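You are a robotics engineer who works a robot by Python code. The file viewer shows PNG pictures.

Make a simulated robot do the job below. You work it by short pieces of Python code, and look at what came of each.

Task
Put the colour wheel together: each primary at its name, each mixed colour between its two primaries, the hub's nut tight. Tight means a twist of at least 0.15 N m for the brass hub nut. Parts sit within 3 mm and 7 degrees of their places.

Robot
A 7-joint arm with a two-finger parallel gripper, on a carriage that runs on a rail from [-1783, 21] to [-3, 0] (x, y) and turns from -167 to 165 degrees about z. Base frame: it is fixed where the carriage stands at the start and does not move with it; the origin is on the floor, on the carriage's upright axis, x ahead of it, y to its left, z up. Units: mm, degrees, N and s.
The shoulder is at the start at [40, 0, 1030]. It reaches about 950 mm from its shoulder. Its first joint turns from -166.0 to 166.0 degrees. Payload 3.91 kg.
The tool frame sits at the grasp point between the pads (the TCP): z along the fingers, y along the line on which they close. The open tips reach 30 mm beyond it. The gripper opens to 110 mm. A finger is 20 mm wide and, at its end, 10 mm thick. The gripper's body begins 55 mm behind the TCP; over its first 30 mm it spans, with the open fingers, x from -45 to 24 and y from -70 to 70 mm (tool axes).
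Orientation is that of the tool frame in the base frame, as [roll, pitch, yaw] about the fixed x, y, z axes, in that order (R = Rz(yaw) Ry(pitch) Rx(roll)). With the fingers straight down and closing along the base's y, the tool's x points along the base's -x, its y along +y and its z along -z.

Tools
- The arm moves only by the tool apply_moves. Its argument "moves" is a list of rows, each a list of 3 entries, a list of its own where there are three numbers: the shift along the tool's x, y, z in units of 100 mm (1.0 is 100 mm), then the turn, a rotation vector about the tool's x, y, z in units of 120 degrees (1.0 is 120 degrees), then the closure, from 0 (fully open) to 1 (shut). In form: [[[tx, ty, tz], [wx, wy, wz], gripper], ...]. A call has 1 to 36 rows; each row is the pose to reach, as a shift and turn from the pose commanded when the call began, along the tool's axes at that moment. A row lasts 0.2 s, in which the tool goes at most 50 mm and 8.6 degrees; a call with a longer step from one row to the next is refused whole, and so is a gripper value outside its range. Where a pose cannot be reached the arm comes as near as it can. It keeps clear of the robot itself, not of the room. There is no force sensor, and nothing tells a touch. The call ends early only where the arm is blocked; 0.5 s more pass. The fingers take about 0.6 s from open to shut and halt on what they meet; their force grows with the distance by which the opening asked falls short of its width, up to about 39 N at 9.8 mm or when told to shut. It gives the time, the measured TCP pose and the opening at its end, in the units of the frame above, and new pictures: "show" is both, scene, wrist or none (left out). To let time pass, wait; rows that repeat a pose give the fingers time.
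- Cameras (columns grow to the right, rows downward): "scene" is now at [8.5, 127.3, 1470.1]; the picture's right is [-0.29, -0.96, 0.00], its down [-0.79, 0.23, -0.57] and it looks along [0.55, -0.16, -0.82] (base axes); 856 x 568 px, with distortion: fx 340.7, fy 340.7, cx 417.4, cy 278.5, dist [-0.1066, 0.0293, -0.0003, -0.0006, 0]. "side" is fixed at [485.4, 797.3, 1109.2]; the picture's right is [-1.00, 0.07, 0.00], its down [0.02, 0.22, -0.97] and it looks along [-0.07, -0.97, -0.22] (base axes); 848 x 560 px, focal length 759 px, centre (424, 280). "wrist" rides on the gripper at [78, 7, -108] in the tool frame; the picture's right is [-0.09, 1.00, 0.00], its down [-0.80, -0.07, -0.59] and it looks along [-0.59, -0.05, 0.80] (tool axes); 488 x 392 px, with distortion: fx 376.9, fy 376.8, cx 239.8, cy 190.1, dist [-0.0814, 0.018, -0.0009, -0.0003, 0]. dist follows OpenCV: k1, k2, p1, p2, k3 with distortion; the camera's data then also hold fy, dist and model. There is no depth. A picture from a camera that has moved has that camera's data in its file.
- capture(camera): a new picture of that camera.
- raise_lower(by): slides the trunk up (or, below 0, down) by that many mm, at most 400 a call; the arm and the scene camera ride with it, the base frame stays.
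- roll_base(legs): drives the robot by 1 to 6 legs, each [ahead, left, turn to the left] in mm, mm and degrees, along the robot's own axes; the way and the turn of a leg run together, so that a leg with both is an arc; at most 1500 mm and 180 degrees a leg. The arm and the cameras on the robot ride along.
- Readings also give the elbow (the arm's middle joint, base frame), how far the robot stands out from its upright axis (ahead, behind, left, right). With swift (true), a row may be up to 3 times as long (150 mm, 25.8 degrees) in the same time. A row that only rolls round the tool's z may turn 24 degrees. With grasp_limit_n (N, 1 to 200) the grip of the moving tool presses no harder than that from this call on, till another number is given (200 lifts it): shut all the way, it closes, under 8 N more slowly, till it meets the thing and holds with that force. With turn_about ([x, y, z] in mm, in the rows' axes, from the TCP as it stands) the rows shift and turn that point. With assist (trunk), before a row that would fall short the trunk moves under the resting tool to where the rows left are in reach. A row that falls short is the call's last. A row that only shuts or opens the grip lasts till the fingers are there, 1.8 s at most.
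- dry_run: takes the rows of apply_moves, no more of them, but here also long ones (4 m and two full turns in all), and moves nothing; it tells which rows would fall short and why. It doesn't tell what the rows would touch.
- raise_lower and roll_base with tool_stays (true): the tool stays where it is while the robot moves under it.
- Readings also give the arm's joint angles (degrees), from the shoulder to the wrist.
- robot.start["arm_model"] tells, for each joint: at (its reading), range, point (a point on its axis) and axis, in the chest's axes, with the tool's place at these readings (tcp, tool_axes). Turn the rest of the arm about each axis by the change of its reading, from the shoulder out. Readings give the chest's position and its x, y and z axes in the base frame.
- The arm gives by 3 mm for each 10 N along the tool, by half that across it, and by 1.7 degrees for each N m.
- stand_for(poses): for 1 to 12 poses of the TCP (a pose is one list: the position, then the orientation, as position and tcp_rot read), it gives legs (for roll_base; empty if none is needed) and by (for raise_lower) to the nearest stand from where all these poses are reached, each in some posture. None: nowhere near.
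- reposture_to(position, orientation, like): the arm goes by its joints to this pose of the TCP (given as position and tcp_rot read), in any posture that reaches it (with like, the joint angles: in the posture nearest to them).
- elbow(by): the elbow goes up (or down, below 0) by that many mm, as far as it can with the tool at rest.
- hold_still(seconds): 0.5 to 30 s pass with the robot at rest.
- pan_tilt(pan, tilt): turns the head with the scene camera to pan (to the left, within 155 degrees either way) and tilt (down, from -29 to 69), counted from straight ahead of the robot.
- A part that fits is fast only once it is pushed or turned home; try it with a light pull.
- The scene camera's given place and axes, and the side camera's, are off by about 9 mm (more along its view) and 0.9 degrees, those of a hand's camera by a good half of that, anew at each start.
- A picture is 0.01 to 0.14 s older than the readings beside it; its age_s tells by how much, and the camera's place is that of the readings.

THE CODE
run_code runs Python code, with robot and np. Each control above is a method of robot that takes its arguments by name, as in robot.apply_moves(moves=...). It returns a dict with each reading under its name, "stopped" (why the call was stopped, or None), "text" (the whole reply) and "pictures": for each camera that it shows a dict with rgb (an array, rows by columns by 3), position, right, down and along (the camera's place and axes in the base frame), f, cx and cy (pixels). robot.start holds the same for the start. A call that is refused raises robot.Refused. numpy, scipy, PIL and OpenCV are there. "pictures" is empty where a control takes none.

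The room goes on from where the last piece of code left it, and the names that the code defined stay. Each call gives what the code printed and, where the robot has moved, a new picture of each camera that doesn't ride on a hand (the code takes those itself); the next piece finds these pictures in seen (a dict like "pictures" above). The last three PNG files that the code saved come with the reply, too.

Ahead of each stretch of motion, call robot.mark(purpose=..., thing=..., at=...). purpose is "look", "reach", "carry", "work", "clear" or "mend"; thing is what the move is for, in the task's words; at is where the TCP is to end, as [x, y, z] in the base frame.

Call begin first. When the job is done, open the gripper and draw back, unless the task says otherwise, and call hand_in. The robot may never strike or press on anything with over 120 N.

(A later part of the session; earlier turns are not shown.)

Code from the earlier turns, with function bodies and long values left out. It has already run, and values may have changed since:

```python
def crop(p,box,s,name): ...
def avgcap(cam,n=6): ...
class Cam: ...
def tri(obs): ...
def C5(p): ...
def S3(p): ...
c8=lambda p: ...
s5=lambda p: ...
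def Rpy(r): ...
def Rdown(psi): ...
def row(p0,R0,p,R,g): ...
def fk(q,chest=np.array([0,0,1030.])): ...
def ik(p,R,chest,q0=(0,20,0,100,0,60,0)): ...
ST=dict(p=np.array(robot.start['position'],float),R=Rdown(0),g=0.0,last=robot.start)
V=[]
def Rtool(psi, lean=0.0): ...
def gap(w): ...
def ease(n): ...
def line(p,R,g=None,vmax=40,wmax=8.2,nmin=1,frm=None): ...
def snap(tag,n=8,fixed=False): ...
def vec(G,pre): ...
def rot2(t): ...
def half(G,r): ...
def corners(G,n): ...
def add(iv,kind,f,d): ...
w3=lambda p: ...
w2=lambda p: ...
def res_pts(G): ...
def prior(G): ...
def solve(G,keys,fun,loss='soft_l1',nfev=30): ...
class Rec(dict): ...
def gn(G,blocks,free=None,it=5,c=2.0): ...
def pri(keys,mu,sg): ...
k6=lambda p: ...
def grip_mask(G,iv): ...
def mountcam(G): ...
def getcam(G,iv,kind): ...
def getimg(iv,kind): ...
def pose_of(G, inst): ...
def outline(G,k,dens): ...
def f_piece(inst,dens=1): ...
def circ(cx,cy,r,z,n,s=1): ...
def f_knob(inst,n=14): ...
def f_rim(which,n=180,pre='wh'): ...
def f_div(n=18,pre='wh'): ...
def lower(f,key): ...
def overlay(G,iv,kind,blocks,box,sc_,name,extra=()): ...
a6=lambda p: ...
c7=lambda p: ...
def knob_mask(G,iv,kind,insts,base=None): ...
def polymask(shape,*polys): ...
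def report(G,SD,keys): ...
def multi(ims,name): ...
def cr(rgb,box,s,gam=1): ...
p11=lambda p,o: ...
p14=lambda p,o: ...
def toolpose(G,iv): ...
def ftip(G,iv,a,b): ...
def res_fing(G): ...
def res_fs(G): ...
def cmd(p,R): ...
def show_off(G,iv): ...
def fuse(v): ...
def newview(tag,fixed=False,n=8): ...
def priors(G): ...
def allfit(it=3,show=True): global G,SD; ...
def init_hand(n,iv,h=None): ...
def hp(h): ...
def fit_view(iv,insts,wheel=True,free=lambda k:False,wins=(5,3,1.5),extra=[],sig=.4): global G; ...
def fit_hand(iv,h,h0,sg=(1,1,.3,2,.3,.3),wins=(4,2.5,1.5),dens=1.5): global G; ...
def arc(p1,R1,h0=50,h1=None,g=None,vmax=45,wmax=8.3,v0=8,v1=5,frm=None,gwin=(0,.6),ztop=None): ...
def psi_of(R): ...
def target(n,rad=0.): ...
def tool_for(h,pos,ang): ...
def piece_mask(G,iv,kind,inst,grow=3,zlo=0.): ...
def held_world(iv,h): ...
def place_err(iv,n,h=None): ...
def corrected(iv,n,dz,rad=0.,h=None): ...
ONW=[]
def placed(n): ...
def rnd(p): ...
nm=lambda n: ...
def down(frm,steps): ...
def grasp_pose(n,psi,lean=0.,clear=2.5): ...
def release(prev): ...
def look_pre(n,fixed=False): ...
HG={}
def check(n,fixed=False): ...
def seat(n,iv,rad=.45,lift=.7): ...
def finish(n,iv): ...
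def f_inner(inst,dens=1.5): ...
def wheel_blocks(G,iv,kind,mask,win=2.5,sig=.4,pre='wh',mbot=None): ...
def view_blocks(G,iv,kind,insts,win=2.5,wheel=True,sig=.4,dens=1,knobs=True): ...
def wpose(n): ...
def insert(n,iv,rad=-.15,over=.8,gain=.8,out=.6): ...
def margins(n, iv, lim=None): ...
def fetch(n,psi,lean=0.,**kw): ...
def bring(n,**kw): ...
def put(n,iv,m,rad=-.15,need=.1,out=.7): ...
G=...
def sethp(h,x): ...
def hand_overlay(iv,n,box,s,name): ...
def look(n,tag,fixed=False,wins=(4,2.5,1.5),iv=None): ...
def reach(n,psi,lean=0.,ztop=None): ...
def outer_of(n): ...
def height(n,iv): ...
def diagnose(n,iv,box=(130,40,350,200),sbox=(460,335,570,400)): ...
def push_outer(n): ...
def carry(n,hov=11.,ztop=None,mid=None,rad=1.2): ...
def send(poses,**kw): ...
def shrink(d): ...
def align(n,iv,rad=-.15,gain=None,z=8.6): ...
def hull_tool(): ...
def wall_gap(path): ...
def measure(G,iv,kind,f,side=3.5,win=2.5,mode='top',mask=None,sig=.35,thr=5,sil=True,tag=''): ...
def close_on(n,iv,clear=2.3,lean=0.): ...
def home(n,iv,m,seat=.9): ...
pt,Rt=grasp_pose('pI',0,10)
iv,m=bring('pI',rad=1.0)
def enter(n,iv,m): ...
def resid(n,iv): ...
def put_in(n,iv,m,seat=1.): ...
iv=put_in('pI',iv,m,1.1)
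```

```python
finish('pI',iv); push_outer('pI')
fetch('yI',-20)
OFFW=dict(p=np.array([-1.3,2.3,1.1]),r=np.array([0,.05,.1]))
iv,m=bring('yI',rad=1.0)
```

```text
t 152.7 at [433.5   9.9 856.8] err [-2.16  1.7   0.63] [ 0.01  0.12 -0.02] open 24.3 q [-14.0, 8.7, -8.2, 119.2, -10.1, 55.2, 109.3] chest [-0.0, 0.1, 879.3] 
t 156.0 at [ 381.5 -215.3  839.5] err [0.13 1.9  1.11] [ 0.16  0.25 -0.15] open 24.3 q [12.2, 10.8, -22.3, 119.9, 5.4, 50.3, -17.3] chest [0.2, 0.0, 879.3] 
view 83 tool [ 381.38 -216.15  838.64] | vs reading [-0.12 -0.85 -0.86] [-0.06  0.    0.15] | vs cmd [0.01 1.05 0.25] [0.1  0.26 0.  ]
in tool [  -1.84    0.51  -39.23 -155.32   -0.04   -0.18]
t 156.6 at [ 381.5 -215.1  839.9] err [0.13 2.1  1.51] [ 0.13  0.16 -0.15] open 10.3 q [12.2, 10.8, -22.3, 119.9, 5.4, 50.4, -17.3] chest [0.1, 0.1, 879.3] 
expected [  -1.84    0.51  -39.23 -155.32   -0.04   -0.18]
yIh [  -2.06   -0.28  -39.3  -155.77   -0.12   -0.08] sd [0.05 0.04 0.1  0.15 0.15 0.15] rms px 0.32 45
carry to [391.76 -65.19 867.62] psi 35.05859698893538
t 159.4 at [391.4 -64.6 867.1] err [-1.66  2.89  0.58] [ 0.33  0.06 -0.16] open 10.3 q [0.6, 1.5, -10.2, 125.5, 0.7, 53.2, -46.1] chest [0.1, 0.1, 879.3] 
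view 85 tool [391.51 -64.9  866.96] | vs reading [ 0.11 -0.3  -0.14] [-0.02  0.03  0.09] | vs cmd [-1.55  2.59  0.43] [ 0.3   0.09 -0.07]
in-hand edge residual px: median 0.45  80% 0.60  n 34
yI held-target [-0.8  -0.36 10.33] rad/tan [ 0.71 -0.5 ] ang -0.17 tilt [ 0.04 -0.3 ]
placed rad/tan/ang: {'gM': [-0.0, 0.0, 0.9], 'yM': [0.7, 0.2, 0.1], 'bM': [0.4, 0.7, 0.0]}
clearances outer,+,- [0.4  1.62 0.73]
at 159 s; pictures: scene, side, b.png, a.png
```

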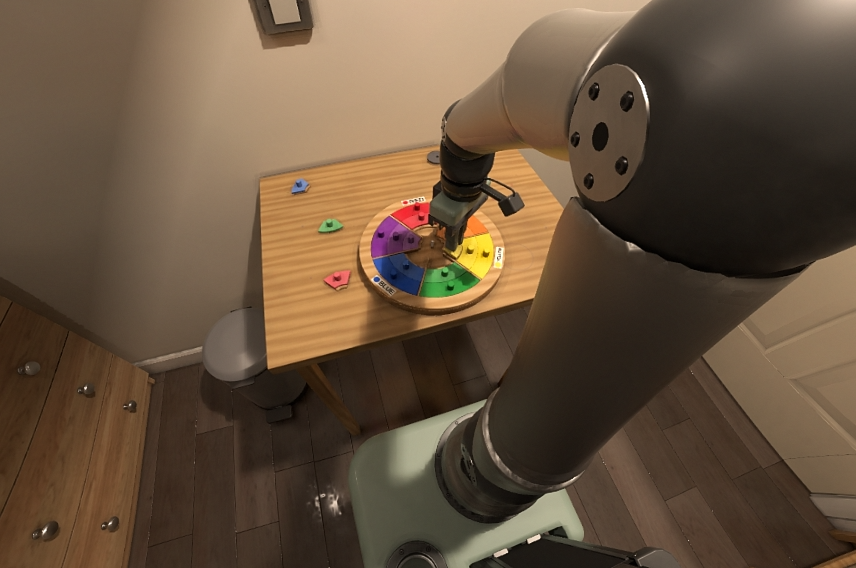

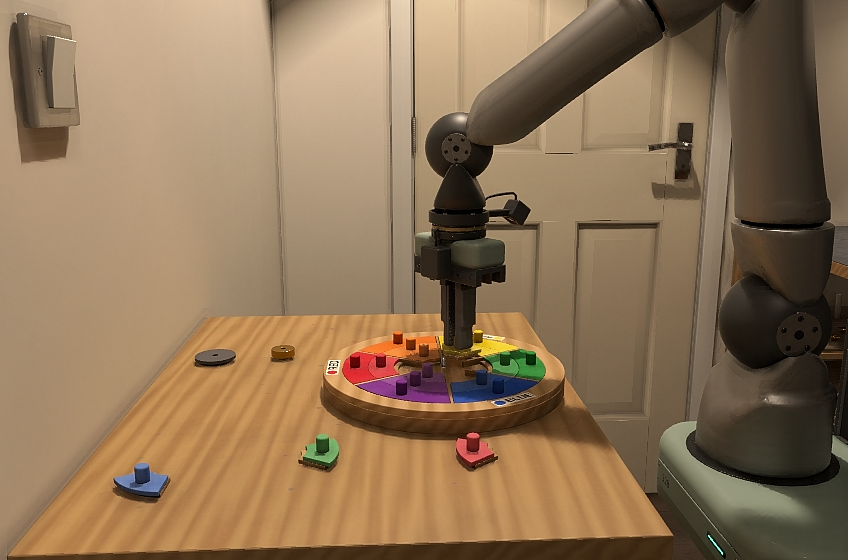

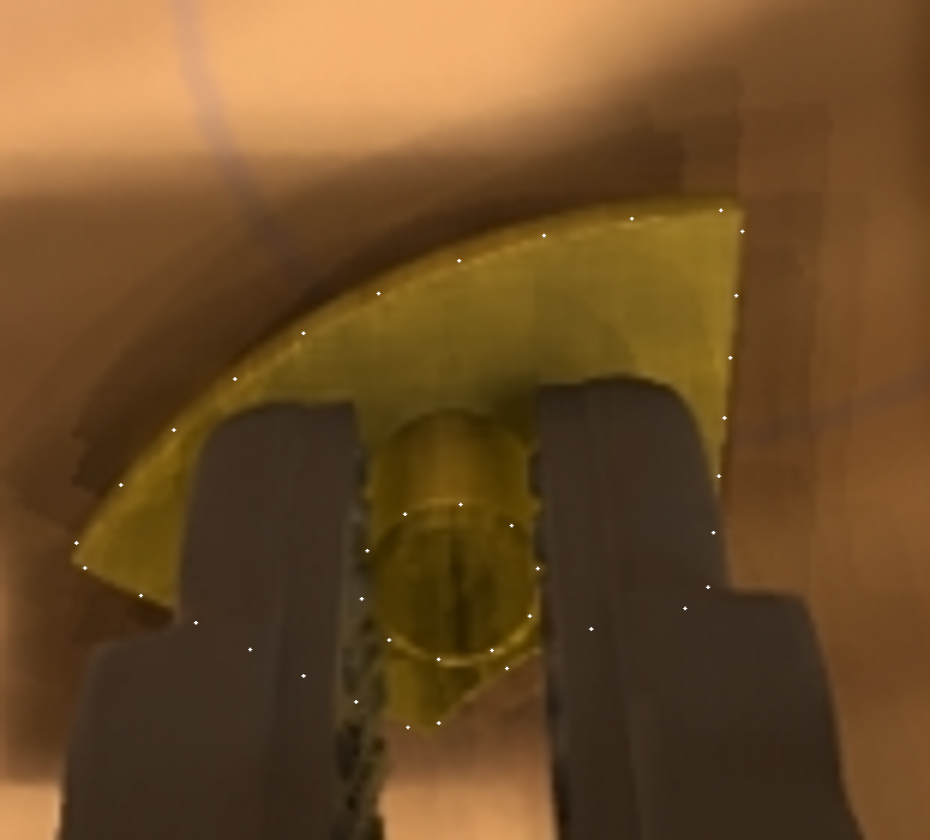

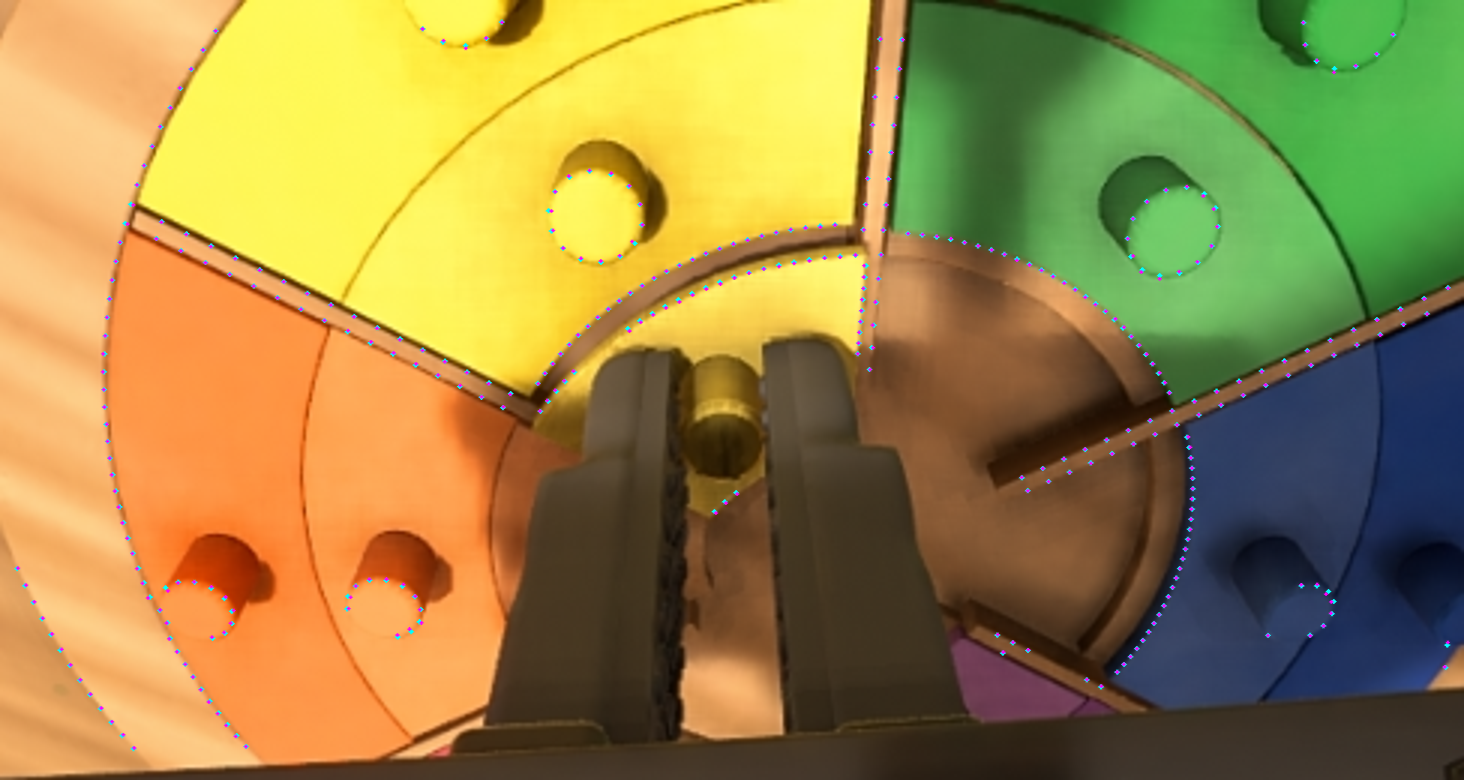

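```python
sethp('yIh',[-1.87,-.12,-39.27,-155.4,-.08,-.12]); HG['yI']=hp('yIh'); print(resid('yI',iv)); m=margins('yI',iv)
iv=put_in('yI',iv,m,1.0)
```

```text
0.261672603986164
clearances outer,+,- [0.47 1.51 0.56]
t 160.2 at [391.2 -67.2 863.2] err [-2.26  0.2   1.64] [ 0.27  0.14 -0.05] open 10.3 q [0.8, 2.1, -10.3, 125.5, 0.9, 52.7, -46.3] chest [-0.0, 0.1, 879.3] 
view 86 tool [392.59 -66.58 863.48] | vs reading [1.39 0.62 0.28] [ 0.07 -0.04  0.13] | vs cmd [-0.87  0.82  1.92] [0.35 0.11 0.07]
in-hand edge residual px: median 0.23  80% 0.44  n 34
yI held-target [ 0.34 -1.75  6.89] rad/tan [1.33 1.18] ang 0.14 tilt [ 0.05 -0.41]
placed rad/tan/ang: {'gM': [-0.0, -0.1, 0.9], 'yM': [0.7, 0.1, -0.1], 'bM': [0.5, 0.8, 0.1]}
clearances outer,+,- [-0.31  0.44  2.54]
CHECK NEEDED
at 160 s; pictures: scene, side, a.png
```

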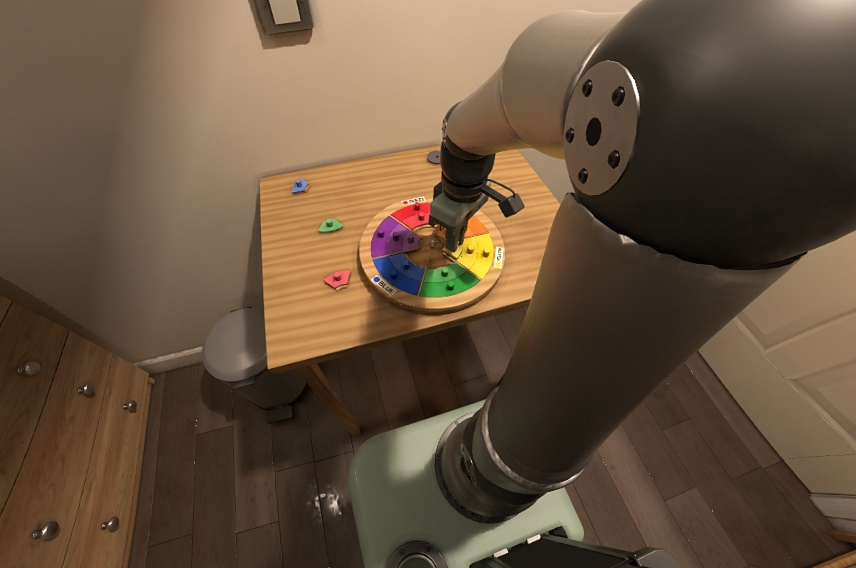

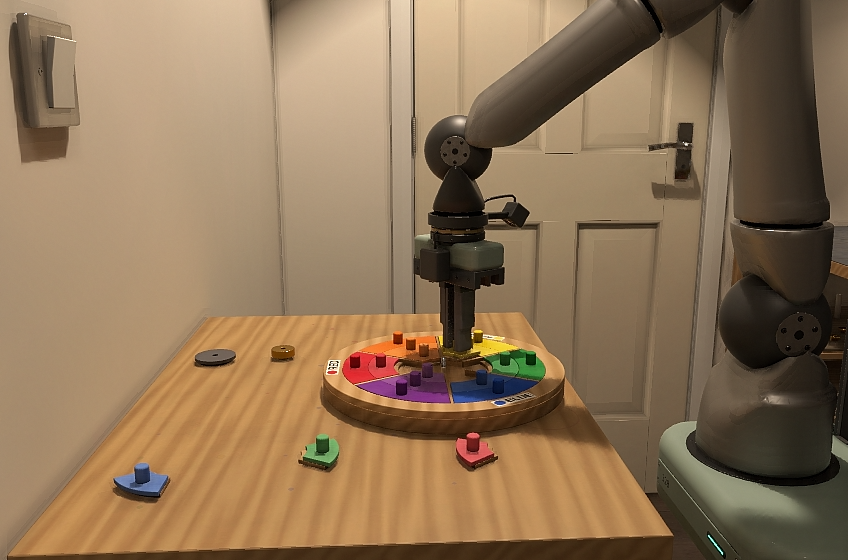

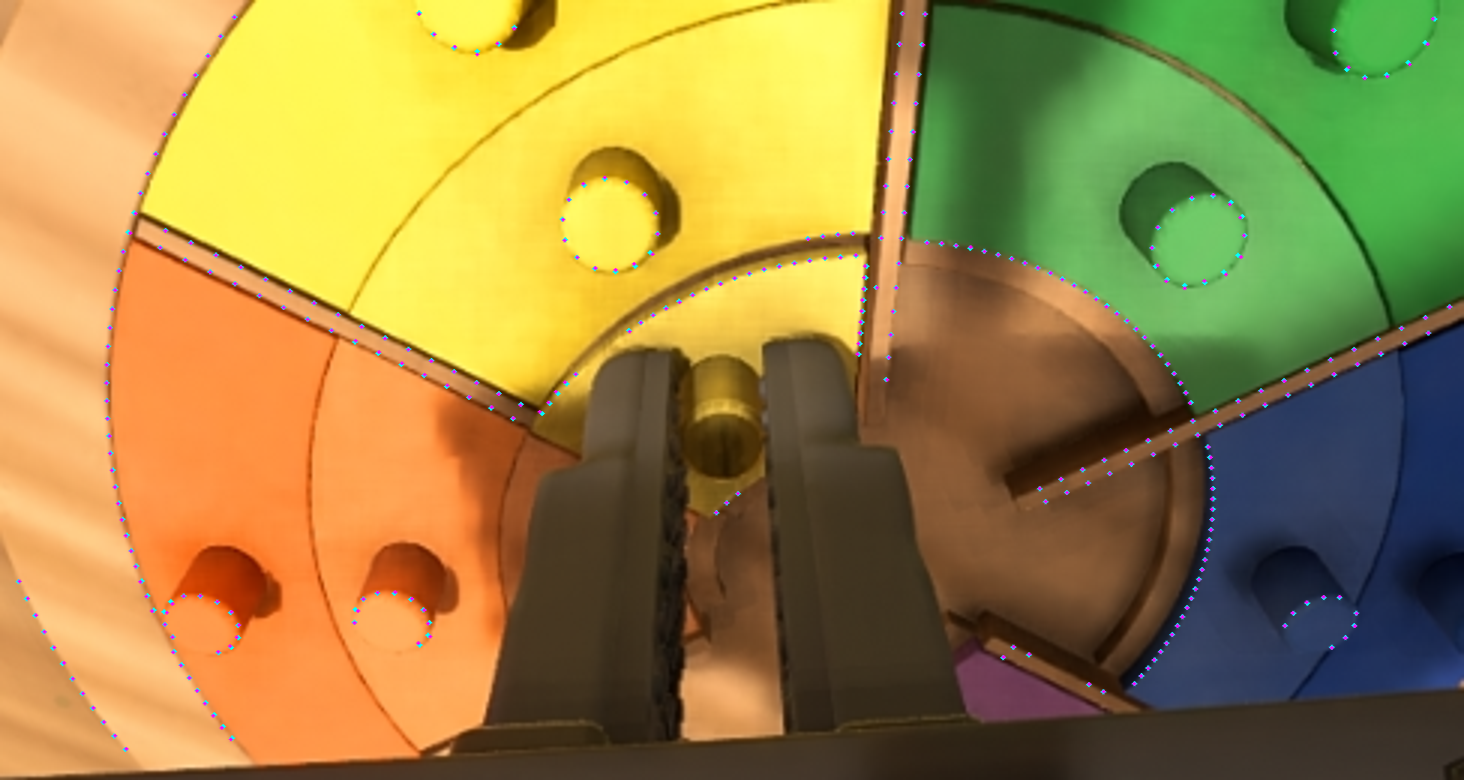

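```python
iv=home('yI',iv,m,1.0)
```

```text
t 161.5 at [391.8 -65.2 858.7] err [-1.    1.89  4.92] [-0.01  0.2   0.09] open 10.3 q [0.7, 2.5, -10.2, 126.2, 0.7, 51.5, -46.1] chest [-0.1, 0.3, 879.4] 
view 87 tool [392.38 -65.44 857.55] | vs reading [ 0.58 -0.24 -1.15] [-0.04 -0.02  0.17] | vs cmd [-0.42  1.65  3.77] [-0.04  0.17  0.26]
yI held-target [ 0.08 -0.87  0.96] rad/tan [0.71 0.51] ang 0.18 tilt [ 0.11 -0.02]
height 0.96
at 161 s; pictures: scene, side, a.png
```

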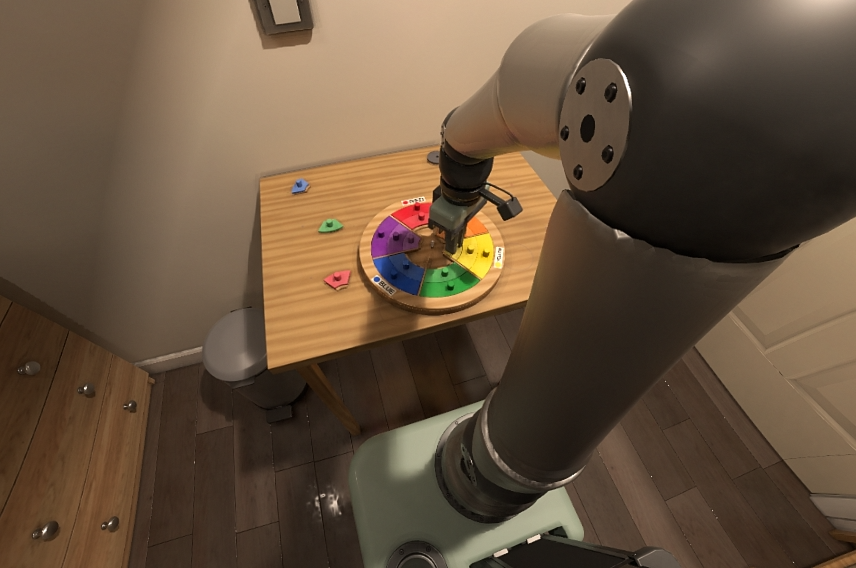

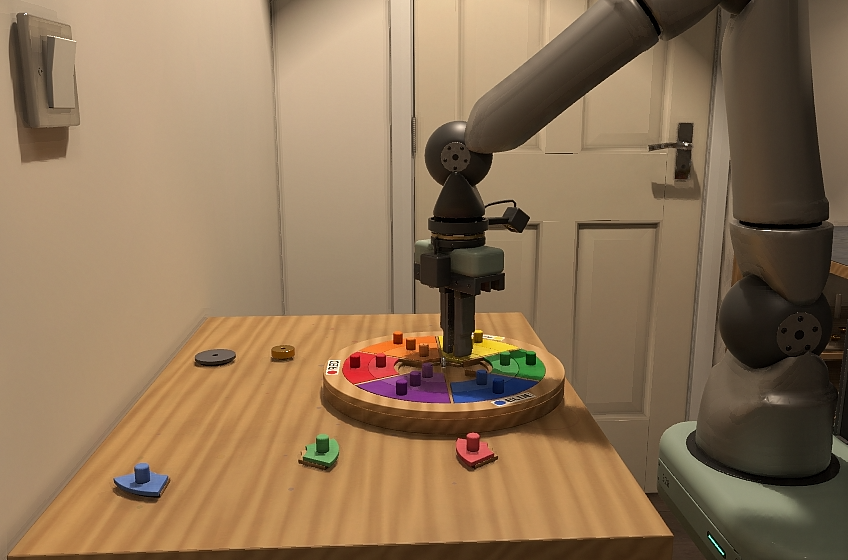

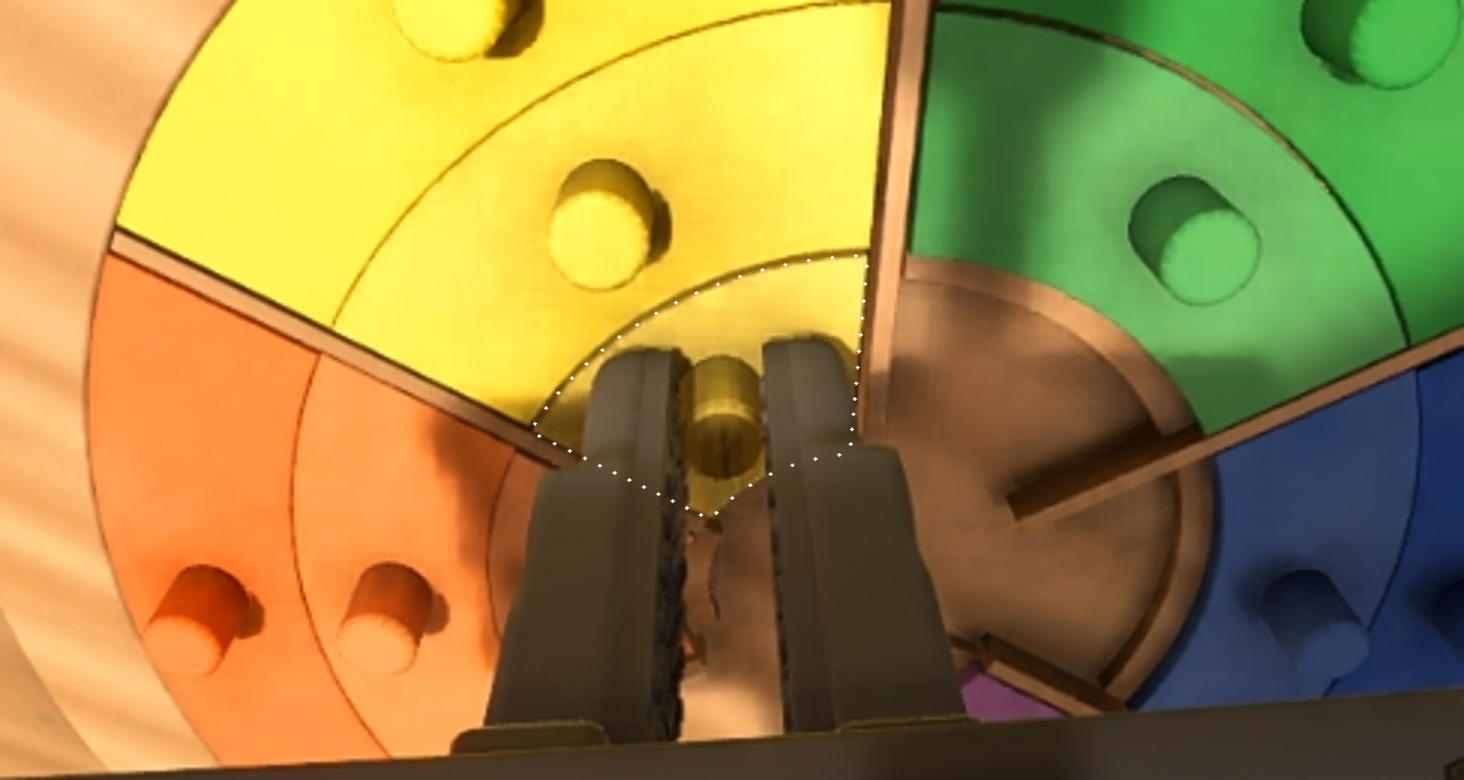

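```python
finish('yI',iv); push_outer('yI')
fetch('gI',12)
OFFW=dict(p=np.array([-1.0,1.6,1.2]),r=np.array([0,.05,.1]))
iv,m=bring('gI',rad=1.0)
```

```text
t 162.1 at [391.6 -66.  856.2] err [-1.2   1.09  2.42] [-0.03  0.06  0.09] open 24.1 q [0.7, 2.6, -10.3, 126.4, 0.7, 51.1, -46.2] chest [-0.0, 0.1, 879.2] 
t 164.9 at [540.3 147.9 839.8] err [-0.35  1.78  1.41] [-0.27 -0.06 -0.05] open 24.2 q [-17.6, 25.5, -1.4, 97.3, 0.4, 57.2, 4.3] chest [0.1, 0.1, 879.3] 
view 88 tool [539.9  146.9  839.29] | vs reading [-0.4  -1.   -0.51] [-0.03  0.06 -0.02] | vs cmd [-0.75  0.78  0.9 ] [-0.3   0.01 -0.07]
in tool [ -0.68   1.48 -39.87 166.78   0.31   0.03]
t 165.5 at [540.3 147.9 839.8] err [-0.35  1.78  1.41] [-0.27 -0.06 -0.05] open 10.6 q [-17.6, 25.5, -1.4, 97.3, 0.4, 57.2, 4.3] chest [0.1, 0.1, 879.3] 
expected [ -0.68   1.48 -39.87 166.78   0.31   0.03]
gIh [ -0.54  -0.06 -39.83 167.13   0.32   0.05] sd [0.05 0.05 0.09 0.14 0.15 0.15] rms px 0.16 45
carry to [369.87 -29.23 868.15] psi 12.154863377448773
t 168.4 at [368.2 -30.2 868. ] err [-2.67  0.63  1.05] [ 0.03  0.   -0.16] open 10.6 q [-5.0, -2.8, -9.8, 130.0, -0.9, 52.6, -16.1] chest [0.1, 0.1, 879.3] 
view 90 tool [368.5  -29.8  868.32] | vs reading [0.3  0.4  0.32] [0.16 0.08 0.1 ] | vs cmd [-2.37  1.02  1.37] [ 0.19  0.09 -0.06]
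in-hand edge residual px: median 0.18  80% 0.37  n 34
gI held-target [-2.39 -0.43 11.17] rad/tan [2.39 0.46] ang -0.16 tilt [ 0.04 -0.19]
placed rad/tan/ang: {'gM': [0.3, -0.2, 0.8], 'bM': [0.4, 0.9, 0.1]}
clearances outer,+,- [-2.04  1.61  2.4 ]
at 168 s; pictures: scene, side, b.png, a.png
```

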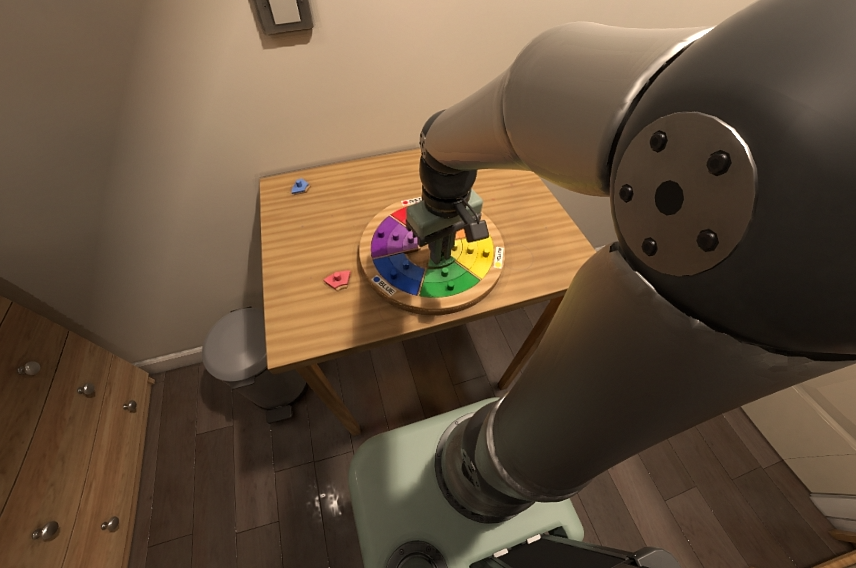

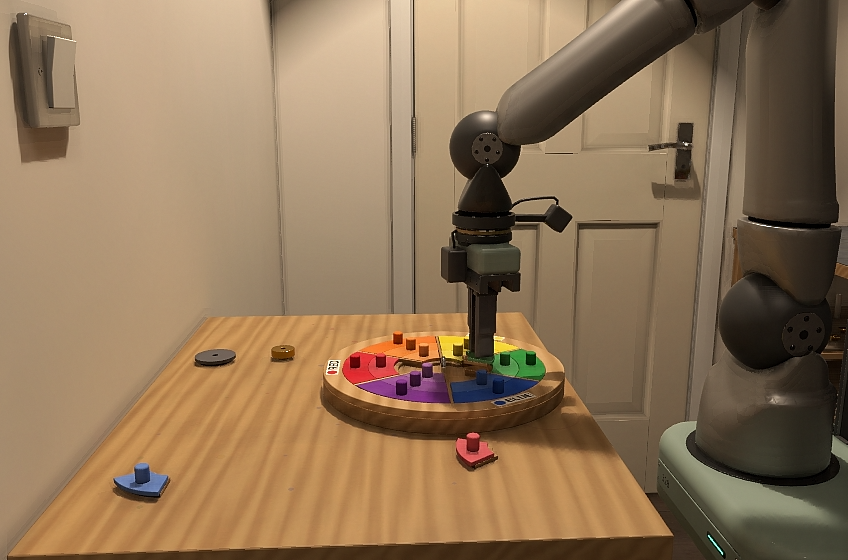

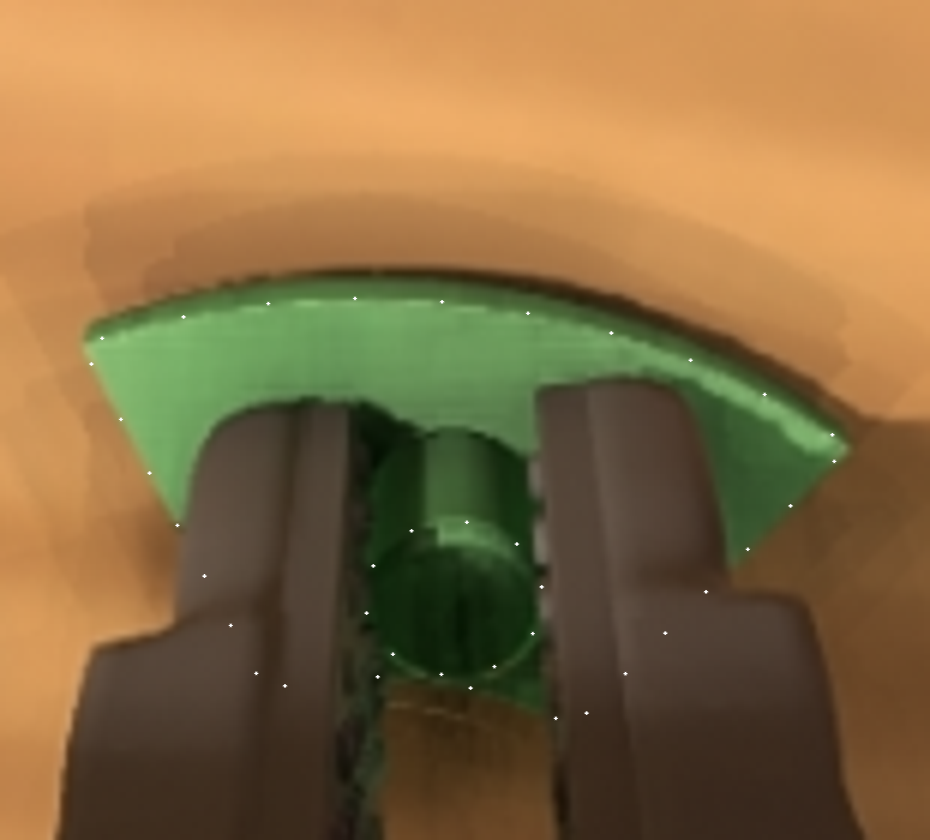

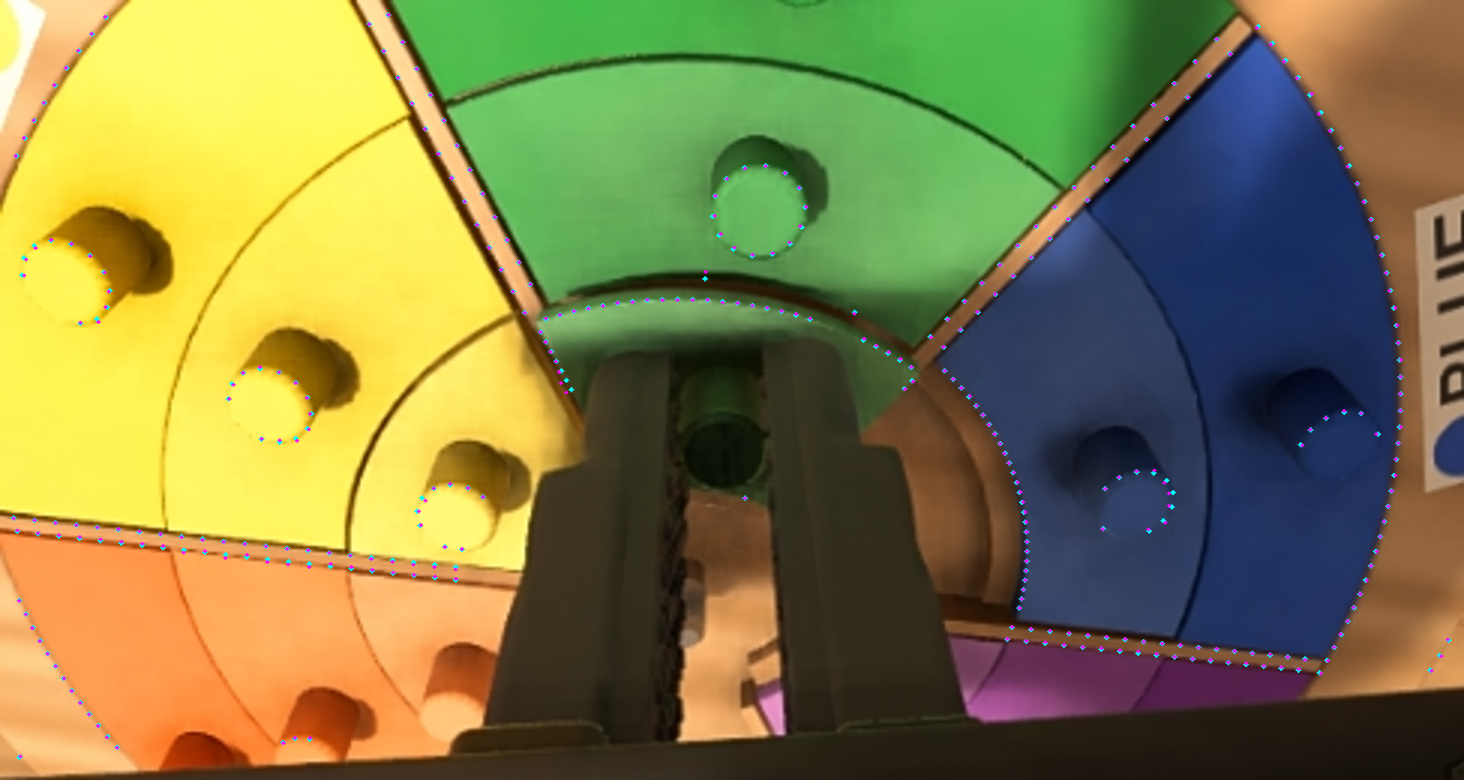

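```python
def drift(iv,k=.65):
    Rt,tt=toolpose(G,iv); e=(tt-V[iv]['pc'])[:2]; model=np.array([np.interp(tt[0],[380,460],[-.7,-2.]),1.7]); return k*(model-e)
def enter(n,iv,m):
    rin=max(min(wpose(outer_of(n))[0]-.1,.3),-1.3)
    off=drift(iv); print('expected drift',off)
    p0=ST['p'].copy(); pa,R=corrected(iv,n,8.4,1.2); pb,_=corrected(iv,n,6.6,1.); pc,_=corrected(iv,n,5.1,max(rin,-.5)+.2)
    pa[:2]-=.5*off; pb[:2]-=.8*off; pc[:2]-=off
    pa[2]=min(pa[2],p0[2])
    send([(pa,R,1.),(pb,R,1.),(pc,R,1.)])
    iv=look(n,n+' in'); return iv,margins(n,iv)
def put_in(n,iv,m,seat=1.):
    iv,m=enter(n,iv,m)
    if resid(n,iv)<.6 and height(n,iv)<7.1: return home(n,iv,m,seat)
    print('CHECK NEEDED'); return iv
iv=put_in('gI',iv,m,1.0)
```

```text
expected drift [1.08 0.44]
t 169.4 at [370.9 -29.5 860.3] err [-0.92  1.33 -0.59] [0.03 0.   0.29] open 10.6 q [-5.0, -1.9, -9.9, 130.4, -0.7, 51.3, -16.9] chest [0.1, 0.1, 879.3] 
view 91 tool [370.17 -30.28 860.97] | vs reading [-0.73 -0.78  0.67] [0.14 0.08 0.05] | vs cmd [-1.65  0.55  0.08] [0.17 0.08 0.34]
in-hand edge residual px: median 0.18  80% 0.26  n 34
gI held-target [-0.72 -0.93  3.82] rad/tan [0.71 0.94] ang 0.40 tilt [ 0.03 -0.17]
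placed rad/tan/ang: {'bM': [0.5, 0.9, 0.1]}
clearances outer,+,- [-0.56  0.25  1.97]
t 170.0 at [370.  -28.3 863. ] err [-2.25  1.79  1.61] [ 0.05 -0.09  0.08] open 10.6 q [-5.0, -1.8, -9.8, 130.1, -0.7, 51.5, -16.2] chest [0.1, 0.1, 879.3] 
view 92 tool [371.38 -29.56 862.1 ] | vs reading [ 1.38 -1.26 -0.9 ] [0.11 0.11 0.09] | vs cmd [-0.87  0.52  0.72] [0.16 0.02 0.18]
in-hand edge residual px: median 0.19  80% 0.30  n 34
gI held-target [ 0.53 -0.21  4.95] rad/tan [-0.53  0.2 ] ang -0.16 tilt [-0.03 -0.16]
placed rad/tan/ang: {'gM': [0.1, -0.4, 0.7], 'bM': [0.5, 0.9, 0.1]}
clearances outer,+,- [0.49 0.38 0.71]
t 171.0 at [369.4 -29.9 859.8] err [-1.68  0.07  4.26] [ 0.07 -0.19 -0.08] open 10.6 q [-5.0, -1.9, -9.7, 130.6, -0.8, 51.0, -16.1] chest [-0.0, 0.1, 879.4] 
view 93 tool [369.79 -29.11 860.08] | vs reading [0.39 0.79 0.28] [0.06 0.11 0.15] | vs cmd [-1.29  0.85  4.54] [ 0.13 -0.08  0.07]
gI held-target [-0.99  0.22  2.92] rad/tan [ 1.   -0.21] ang -0.10 tilt [-0.13 -0.13]
height 2.92
at 171 s; pictures: scene, side, a.png
```

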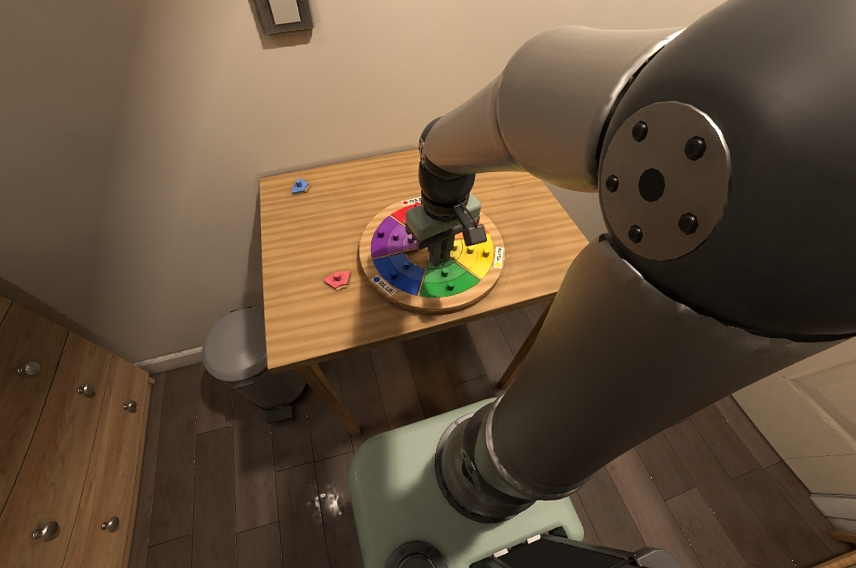

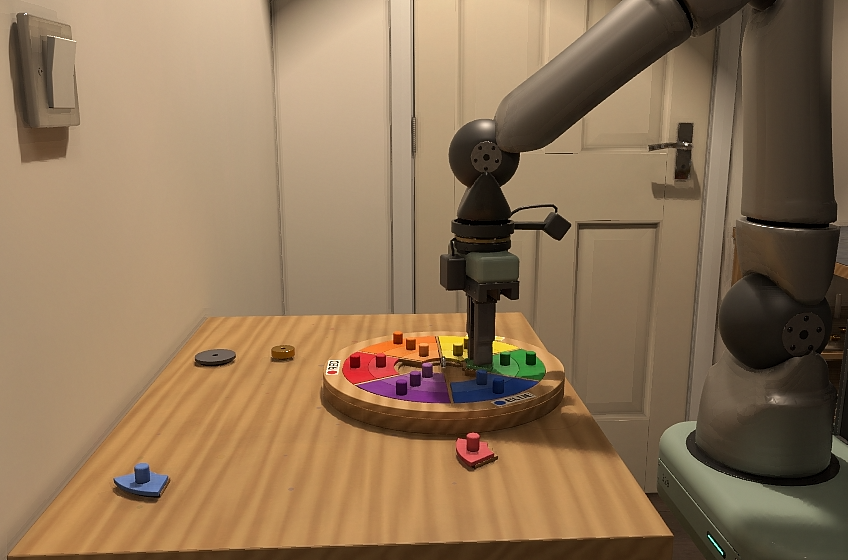

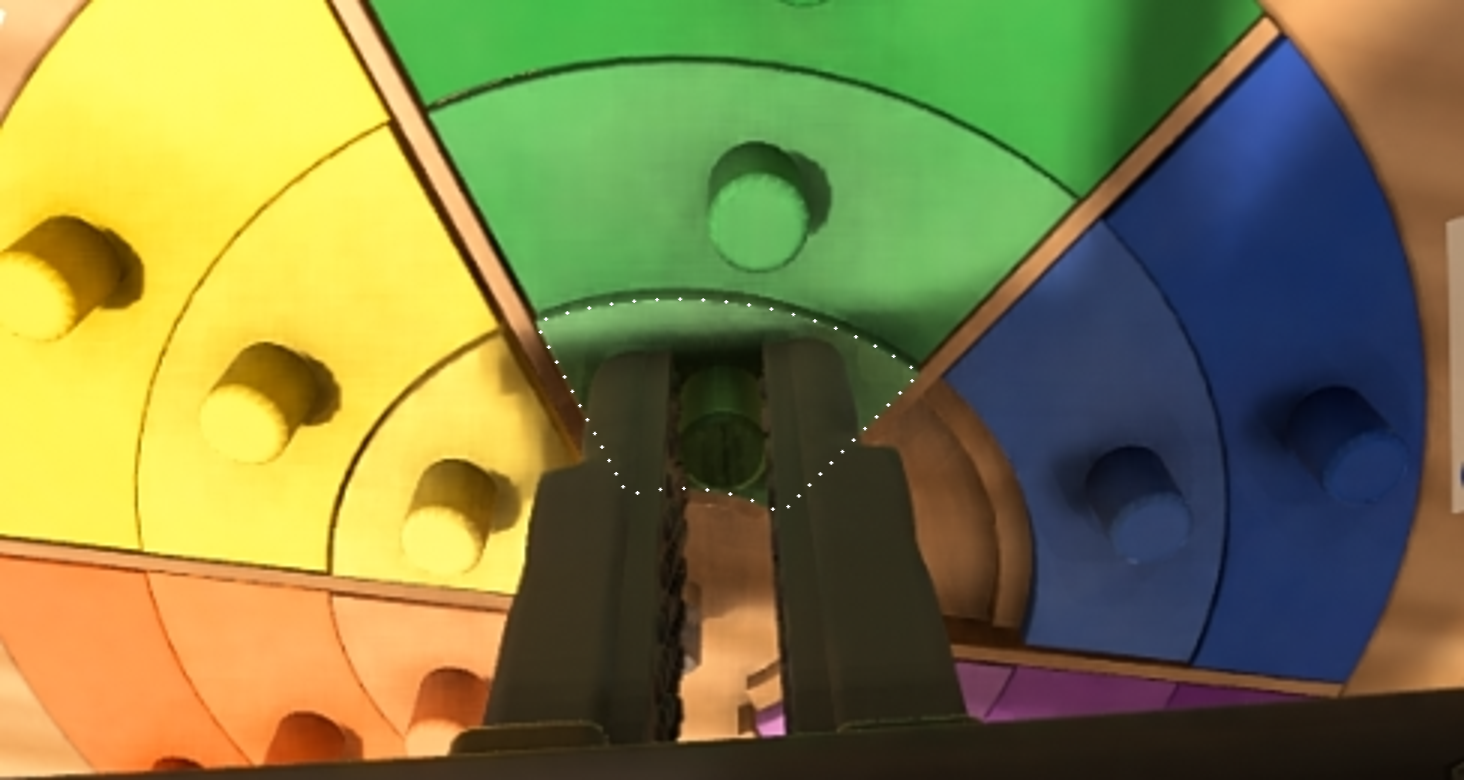

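```python
robot.mark(purpose='mend',thing=nm('gI'),at=[371.1,-29.3,857.2])
p0=ST['p'].copy()
send([(p0+(0,0,3.6),ST['R'],1.),(p0+(1.2,-.1,3.6),ST['R'],1.)])
iv=look('gI','gI mend'); m=margins('gI',iv)
```

```text
t 171.5 at [369.5 -28.1 860.2] err [-2.78  1.97  1.06] [ 0.05 -0.09 -0.08] open 10.6 q [-5.1, -1.9, -9.6, 130.5, -0.7, 51.2, -16.0] chest [-0.0, 0.1, 879.1] 
view 94 tool [369.96 -28.07 860.16] | vs reading [ 0.46  0.03 -0.04] [0.09 0.16 0.12] | vs cmd [-2.31  2.    1.02] [0.14 0.07 0.05]
in-hand edge residual px: median 0.17  80% 0.27  n 34
gI held-target [-0.92  1.27  3.01] rad/tan [ 0.94 -1.26] ang -0.13 tilt [ 0.02 -0.14]
placed rad/tan/ang: {'bM': [0.5, 1.0, 0.1]}
clearances outer,+,- [0.15 2.38 0.19]
at 172 s; pictures: scene, side, a.png
```

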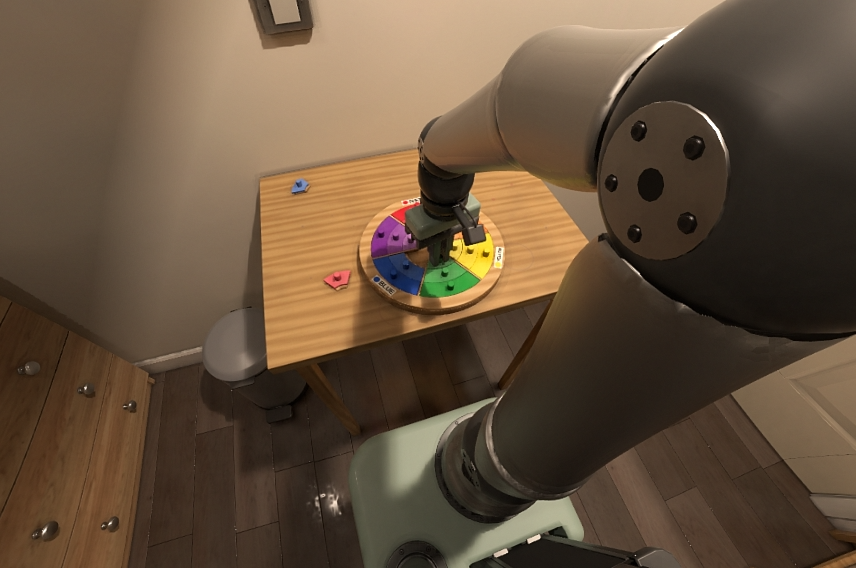

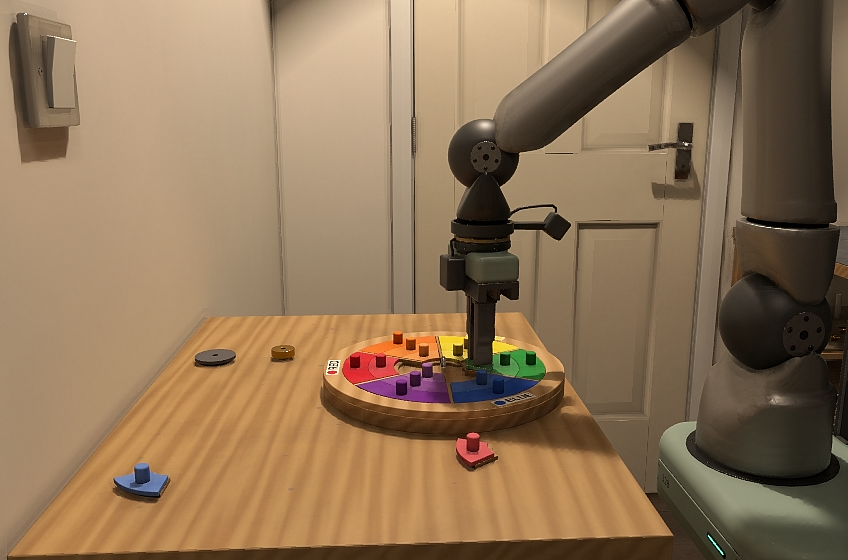

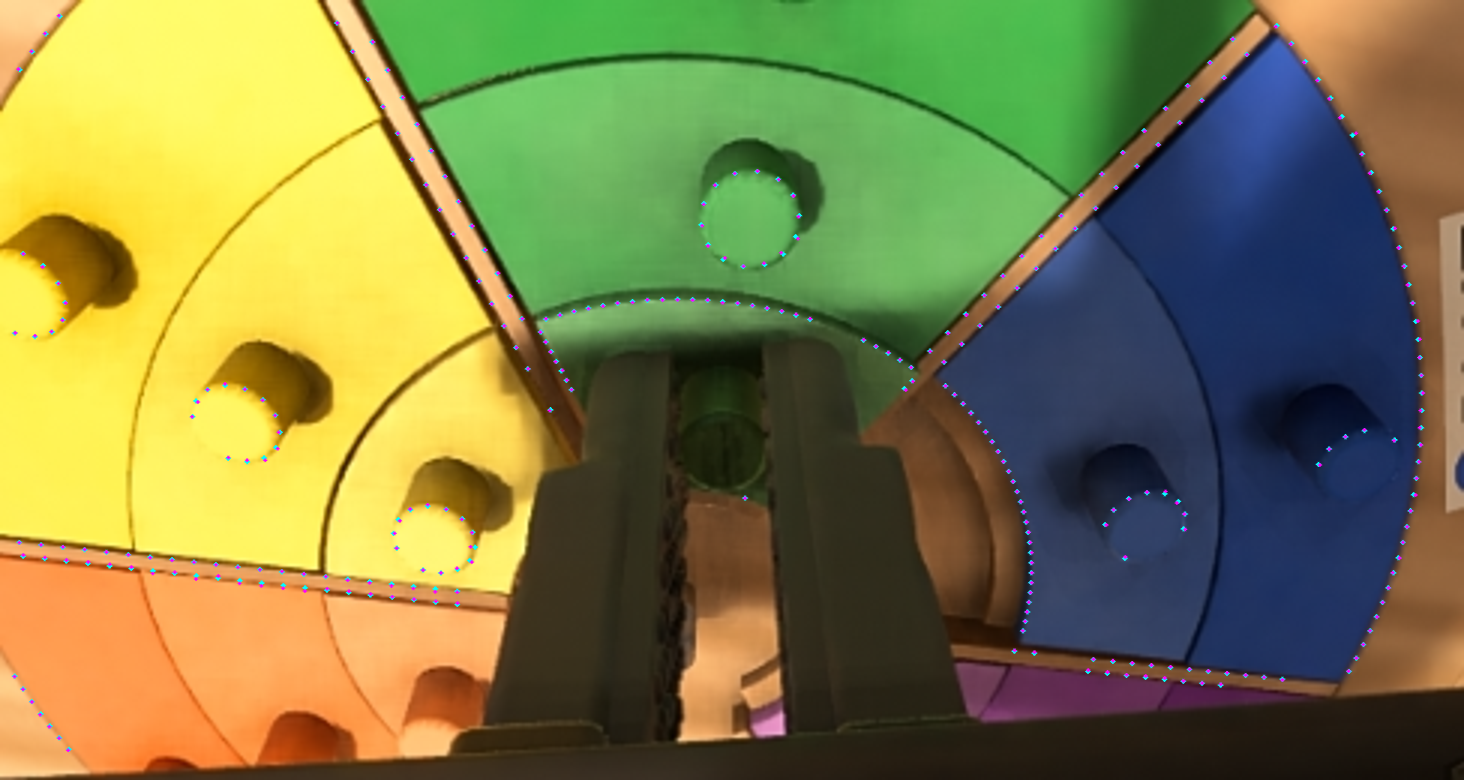

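```python
print({q[:2]:wpose(q[:2]).round(2).tolist() for q in ONW if q[0] in 'gy'})
for j in (90,91,92,93,94):
    Rg=dict(G); m_=knob_mask(G,j,'W',[],grip_mask(G,j))
    for w in (2.5,1.5):
        b=measure(Rg,j,'W',f_knob('gMw',24),side=10,win=w,mask=m_,sig=.5); Rg,_=gn(Rg,[b],free=lambda k:k in('gMwx','gMwy'))
    pos,ang=target('gM'); print(j,rot2(-ang)@(np.array([Rg['gMwx'],Rg['gMwy']])-pos[:2]))
multi([cr(V[j]['cam'].rgb,(170,80,320,150),5) for j in (92,94)],'a.png')
crop(avgcap('side',3),(440,335,540,395),14,'b.png')
```

```text
{'gO': [-0.35, -0.3, 0.22], 'yO': [0.09, -0.48, 0.17], 'gM': [0.44, -0.37, 0.66], 'yM': [0.54, -0.02, -0.13], 'yI': [0.31, 0.19, 0.18]}
90 [ 0.33 -0.24]
91 [ 0.32 -0.29]
92 [ 0.42 -0.35]
93 [ 0.49 -0.29]
94 [ 0.52 -0.33]
at 172 s; pictures: a.png, b.png
```

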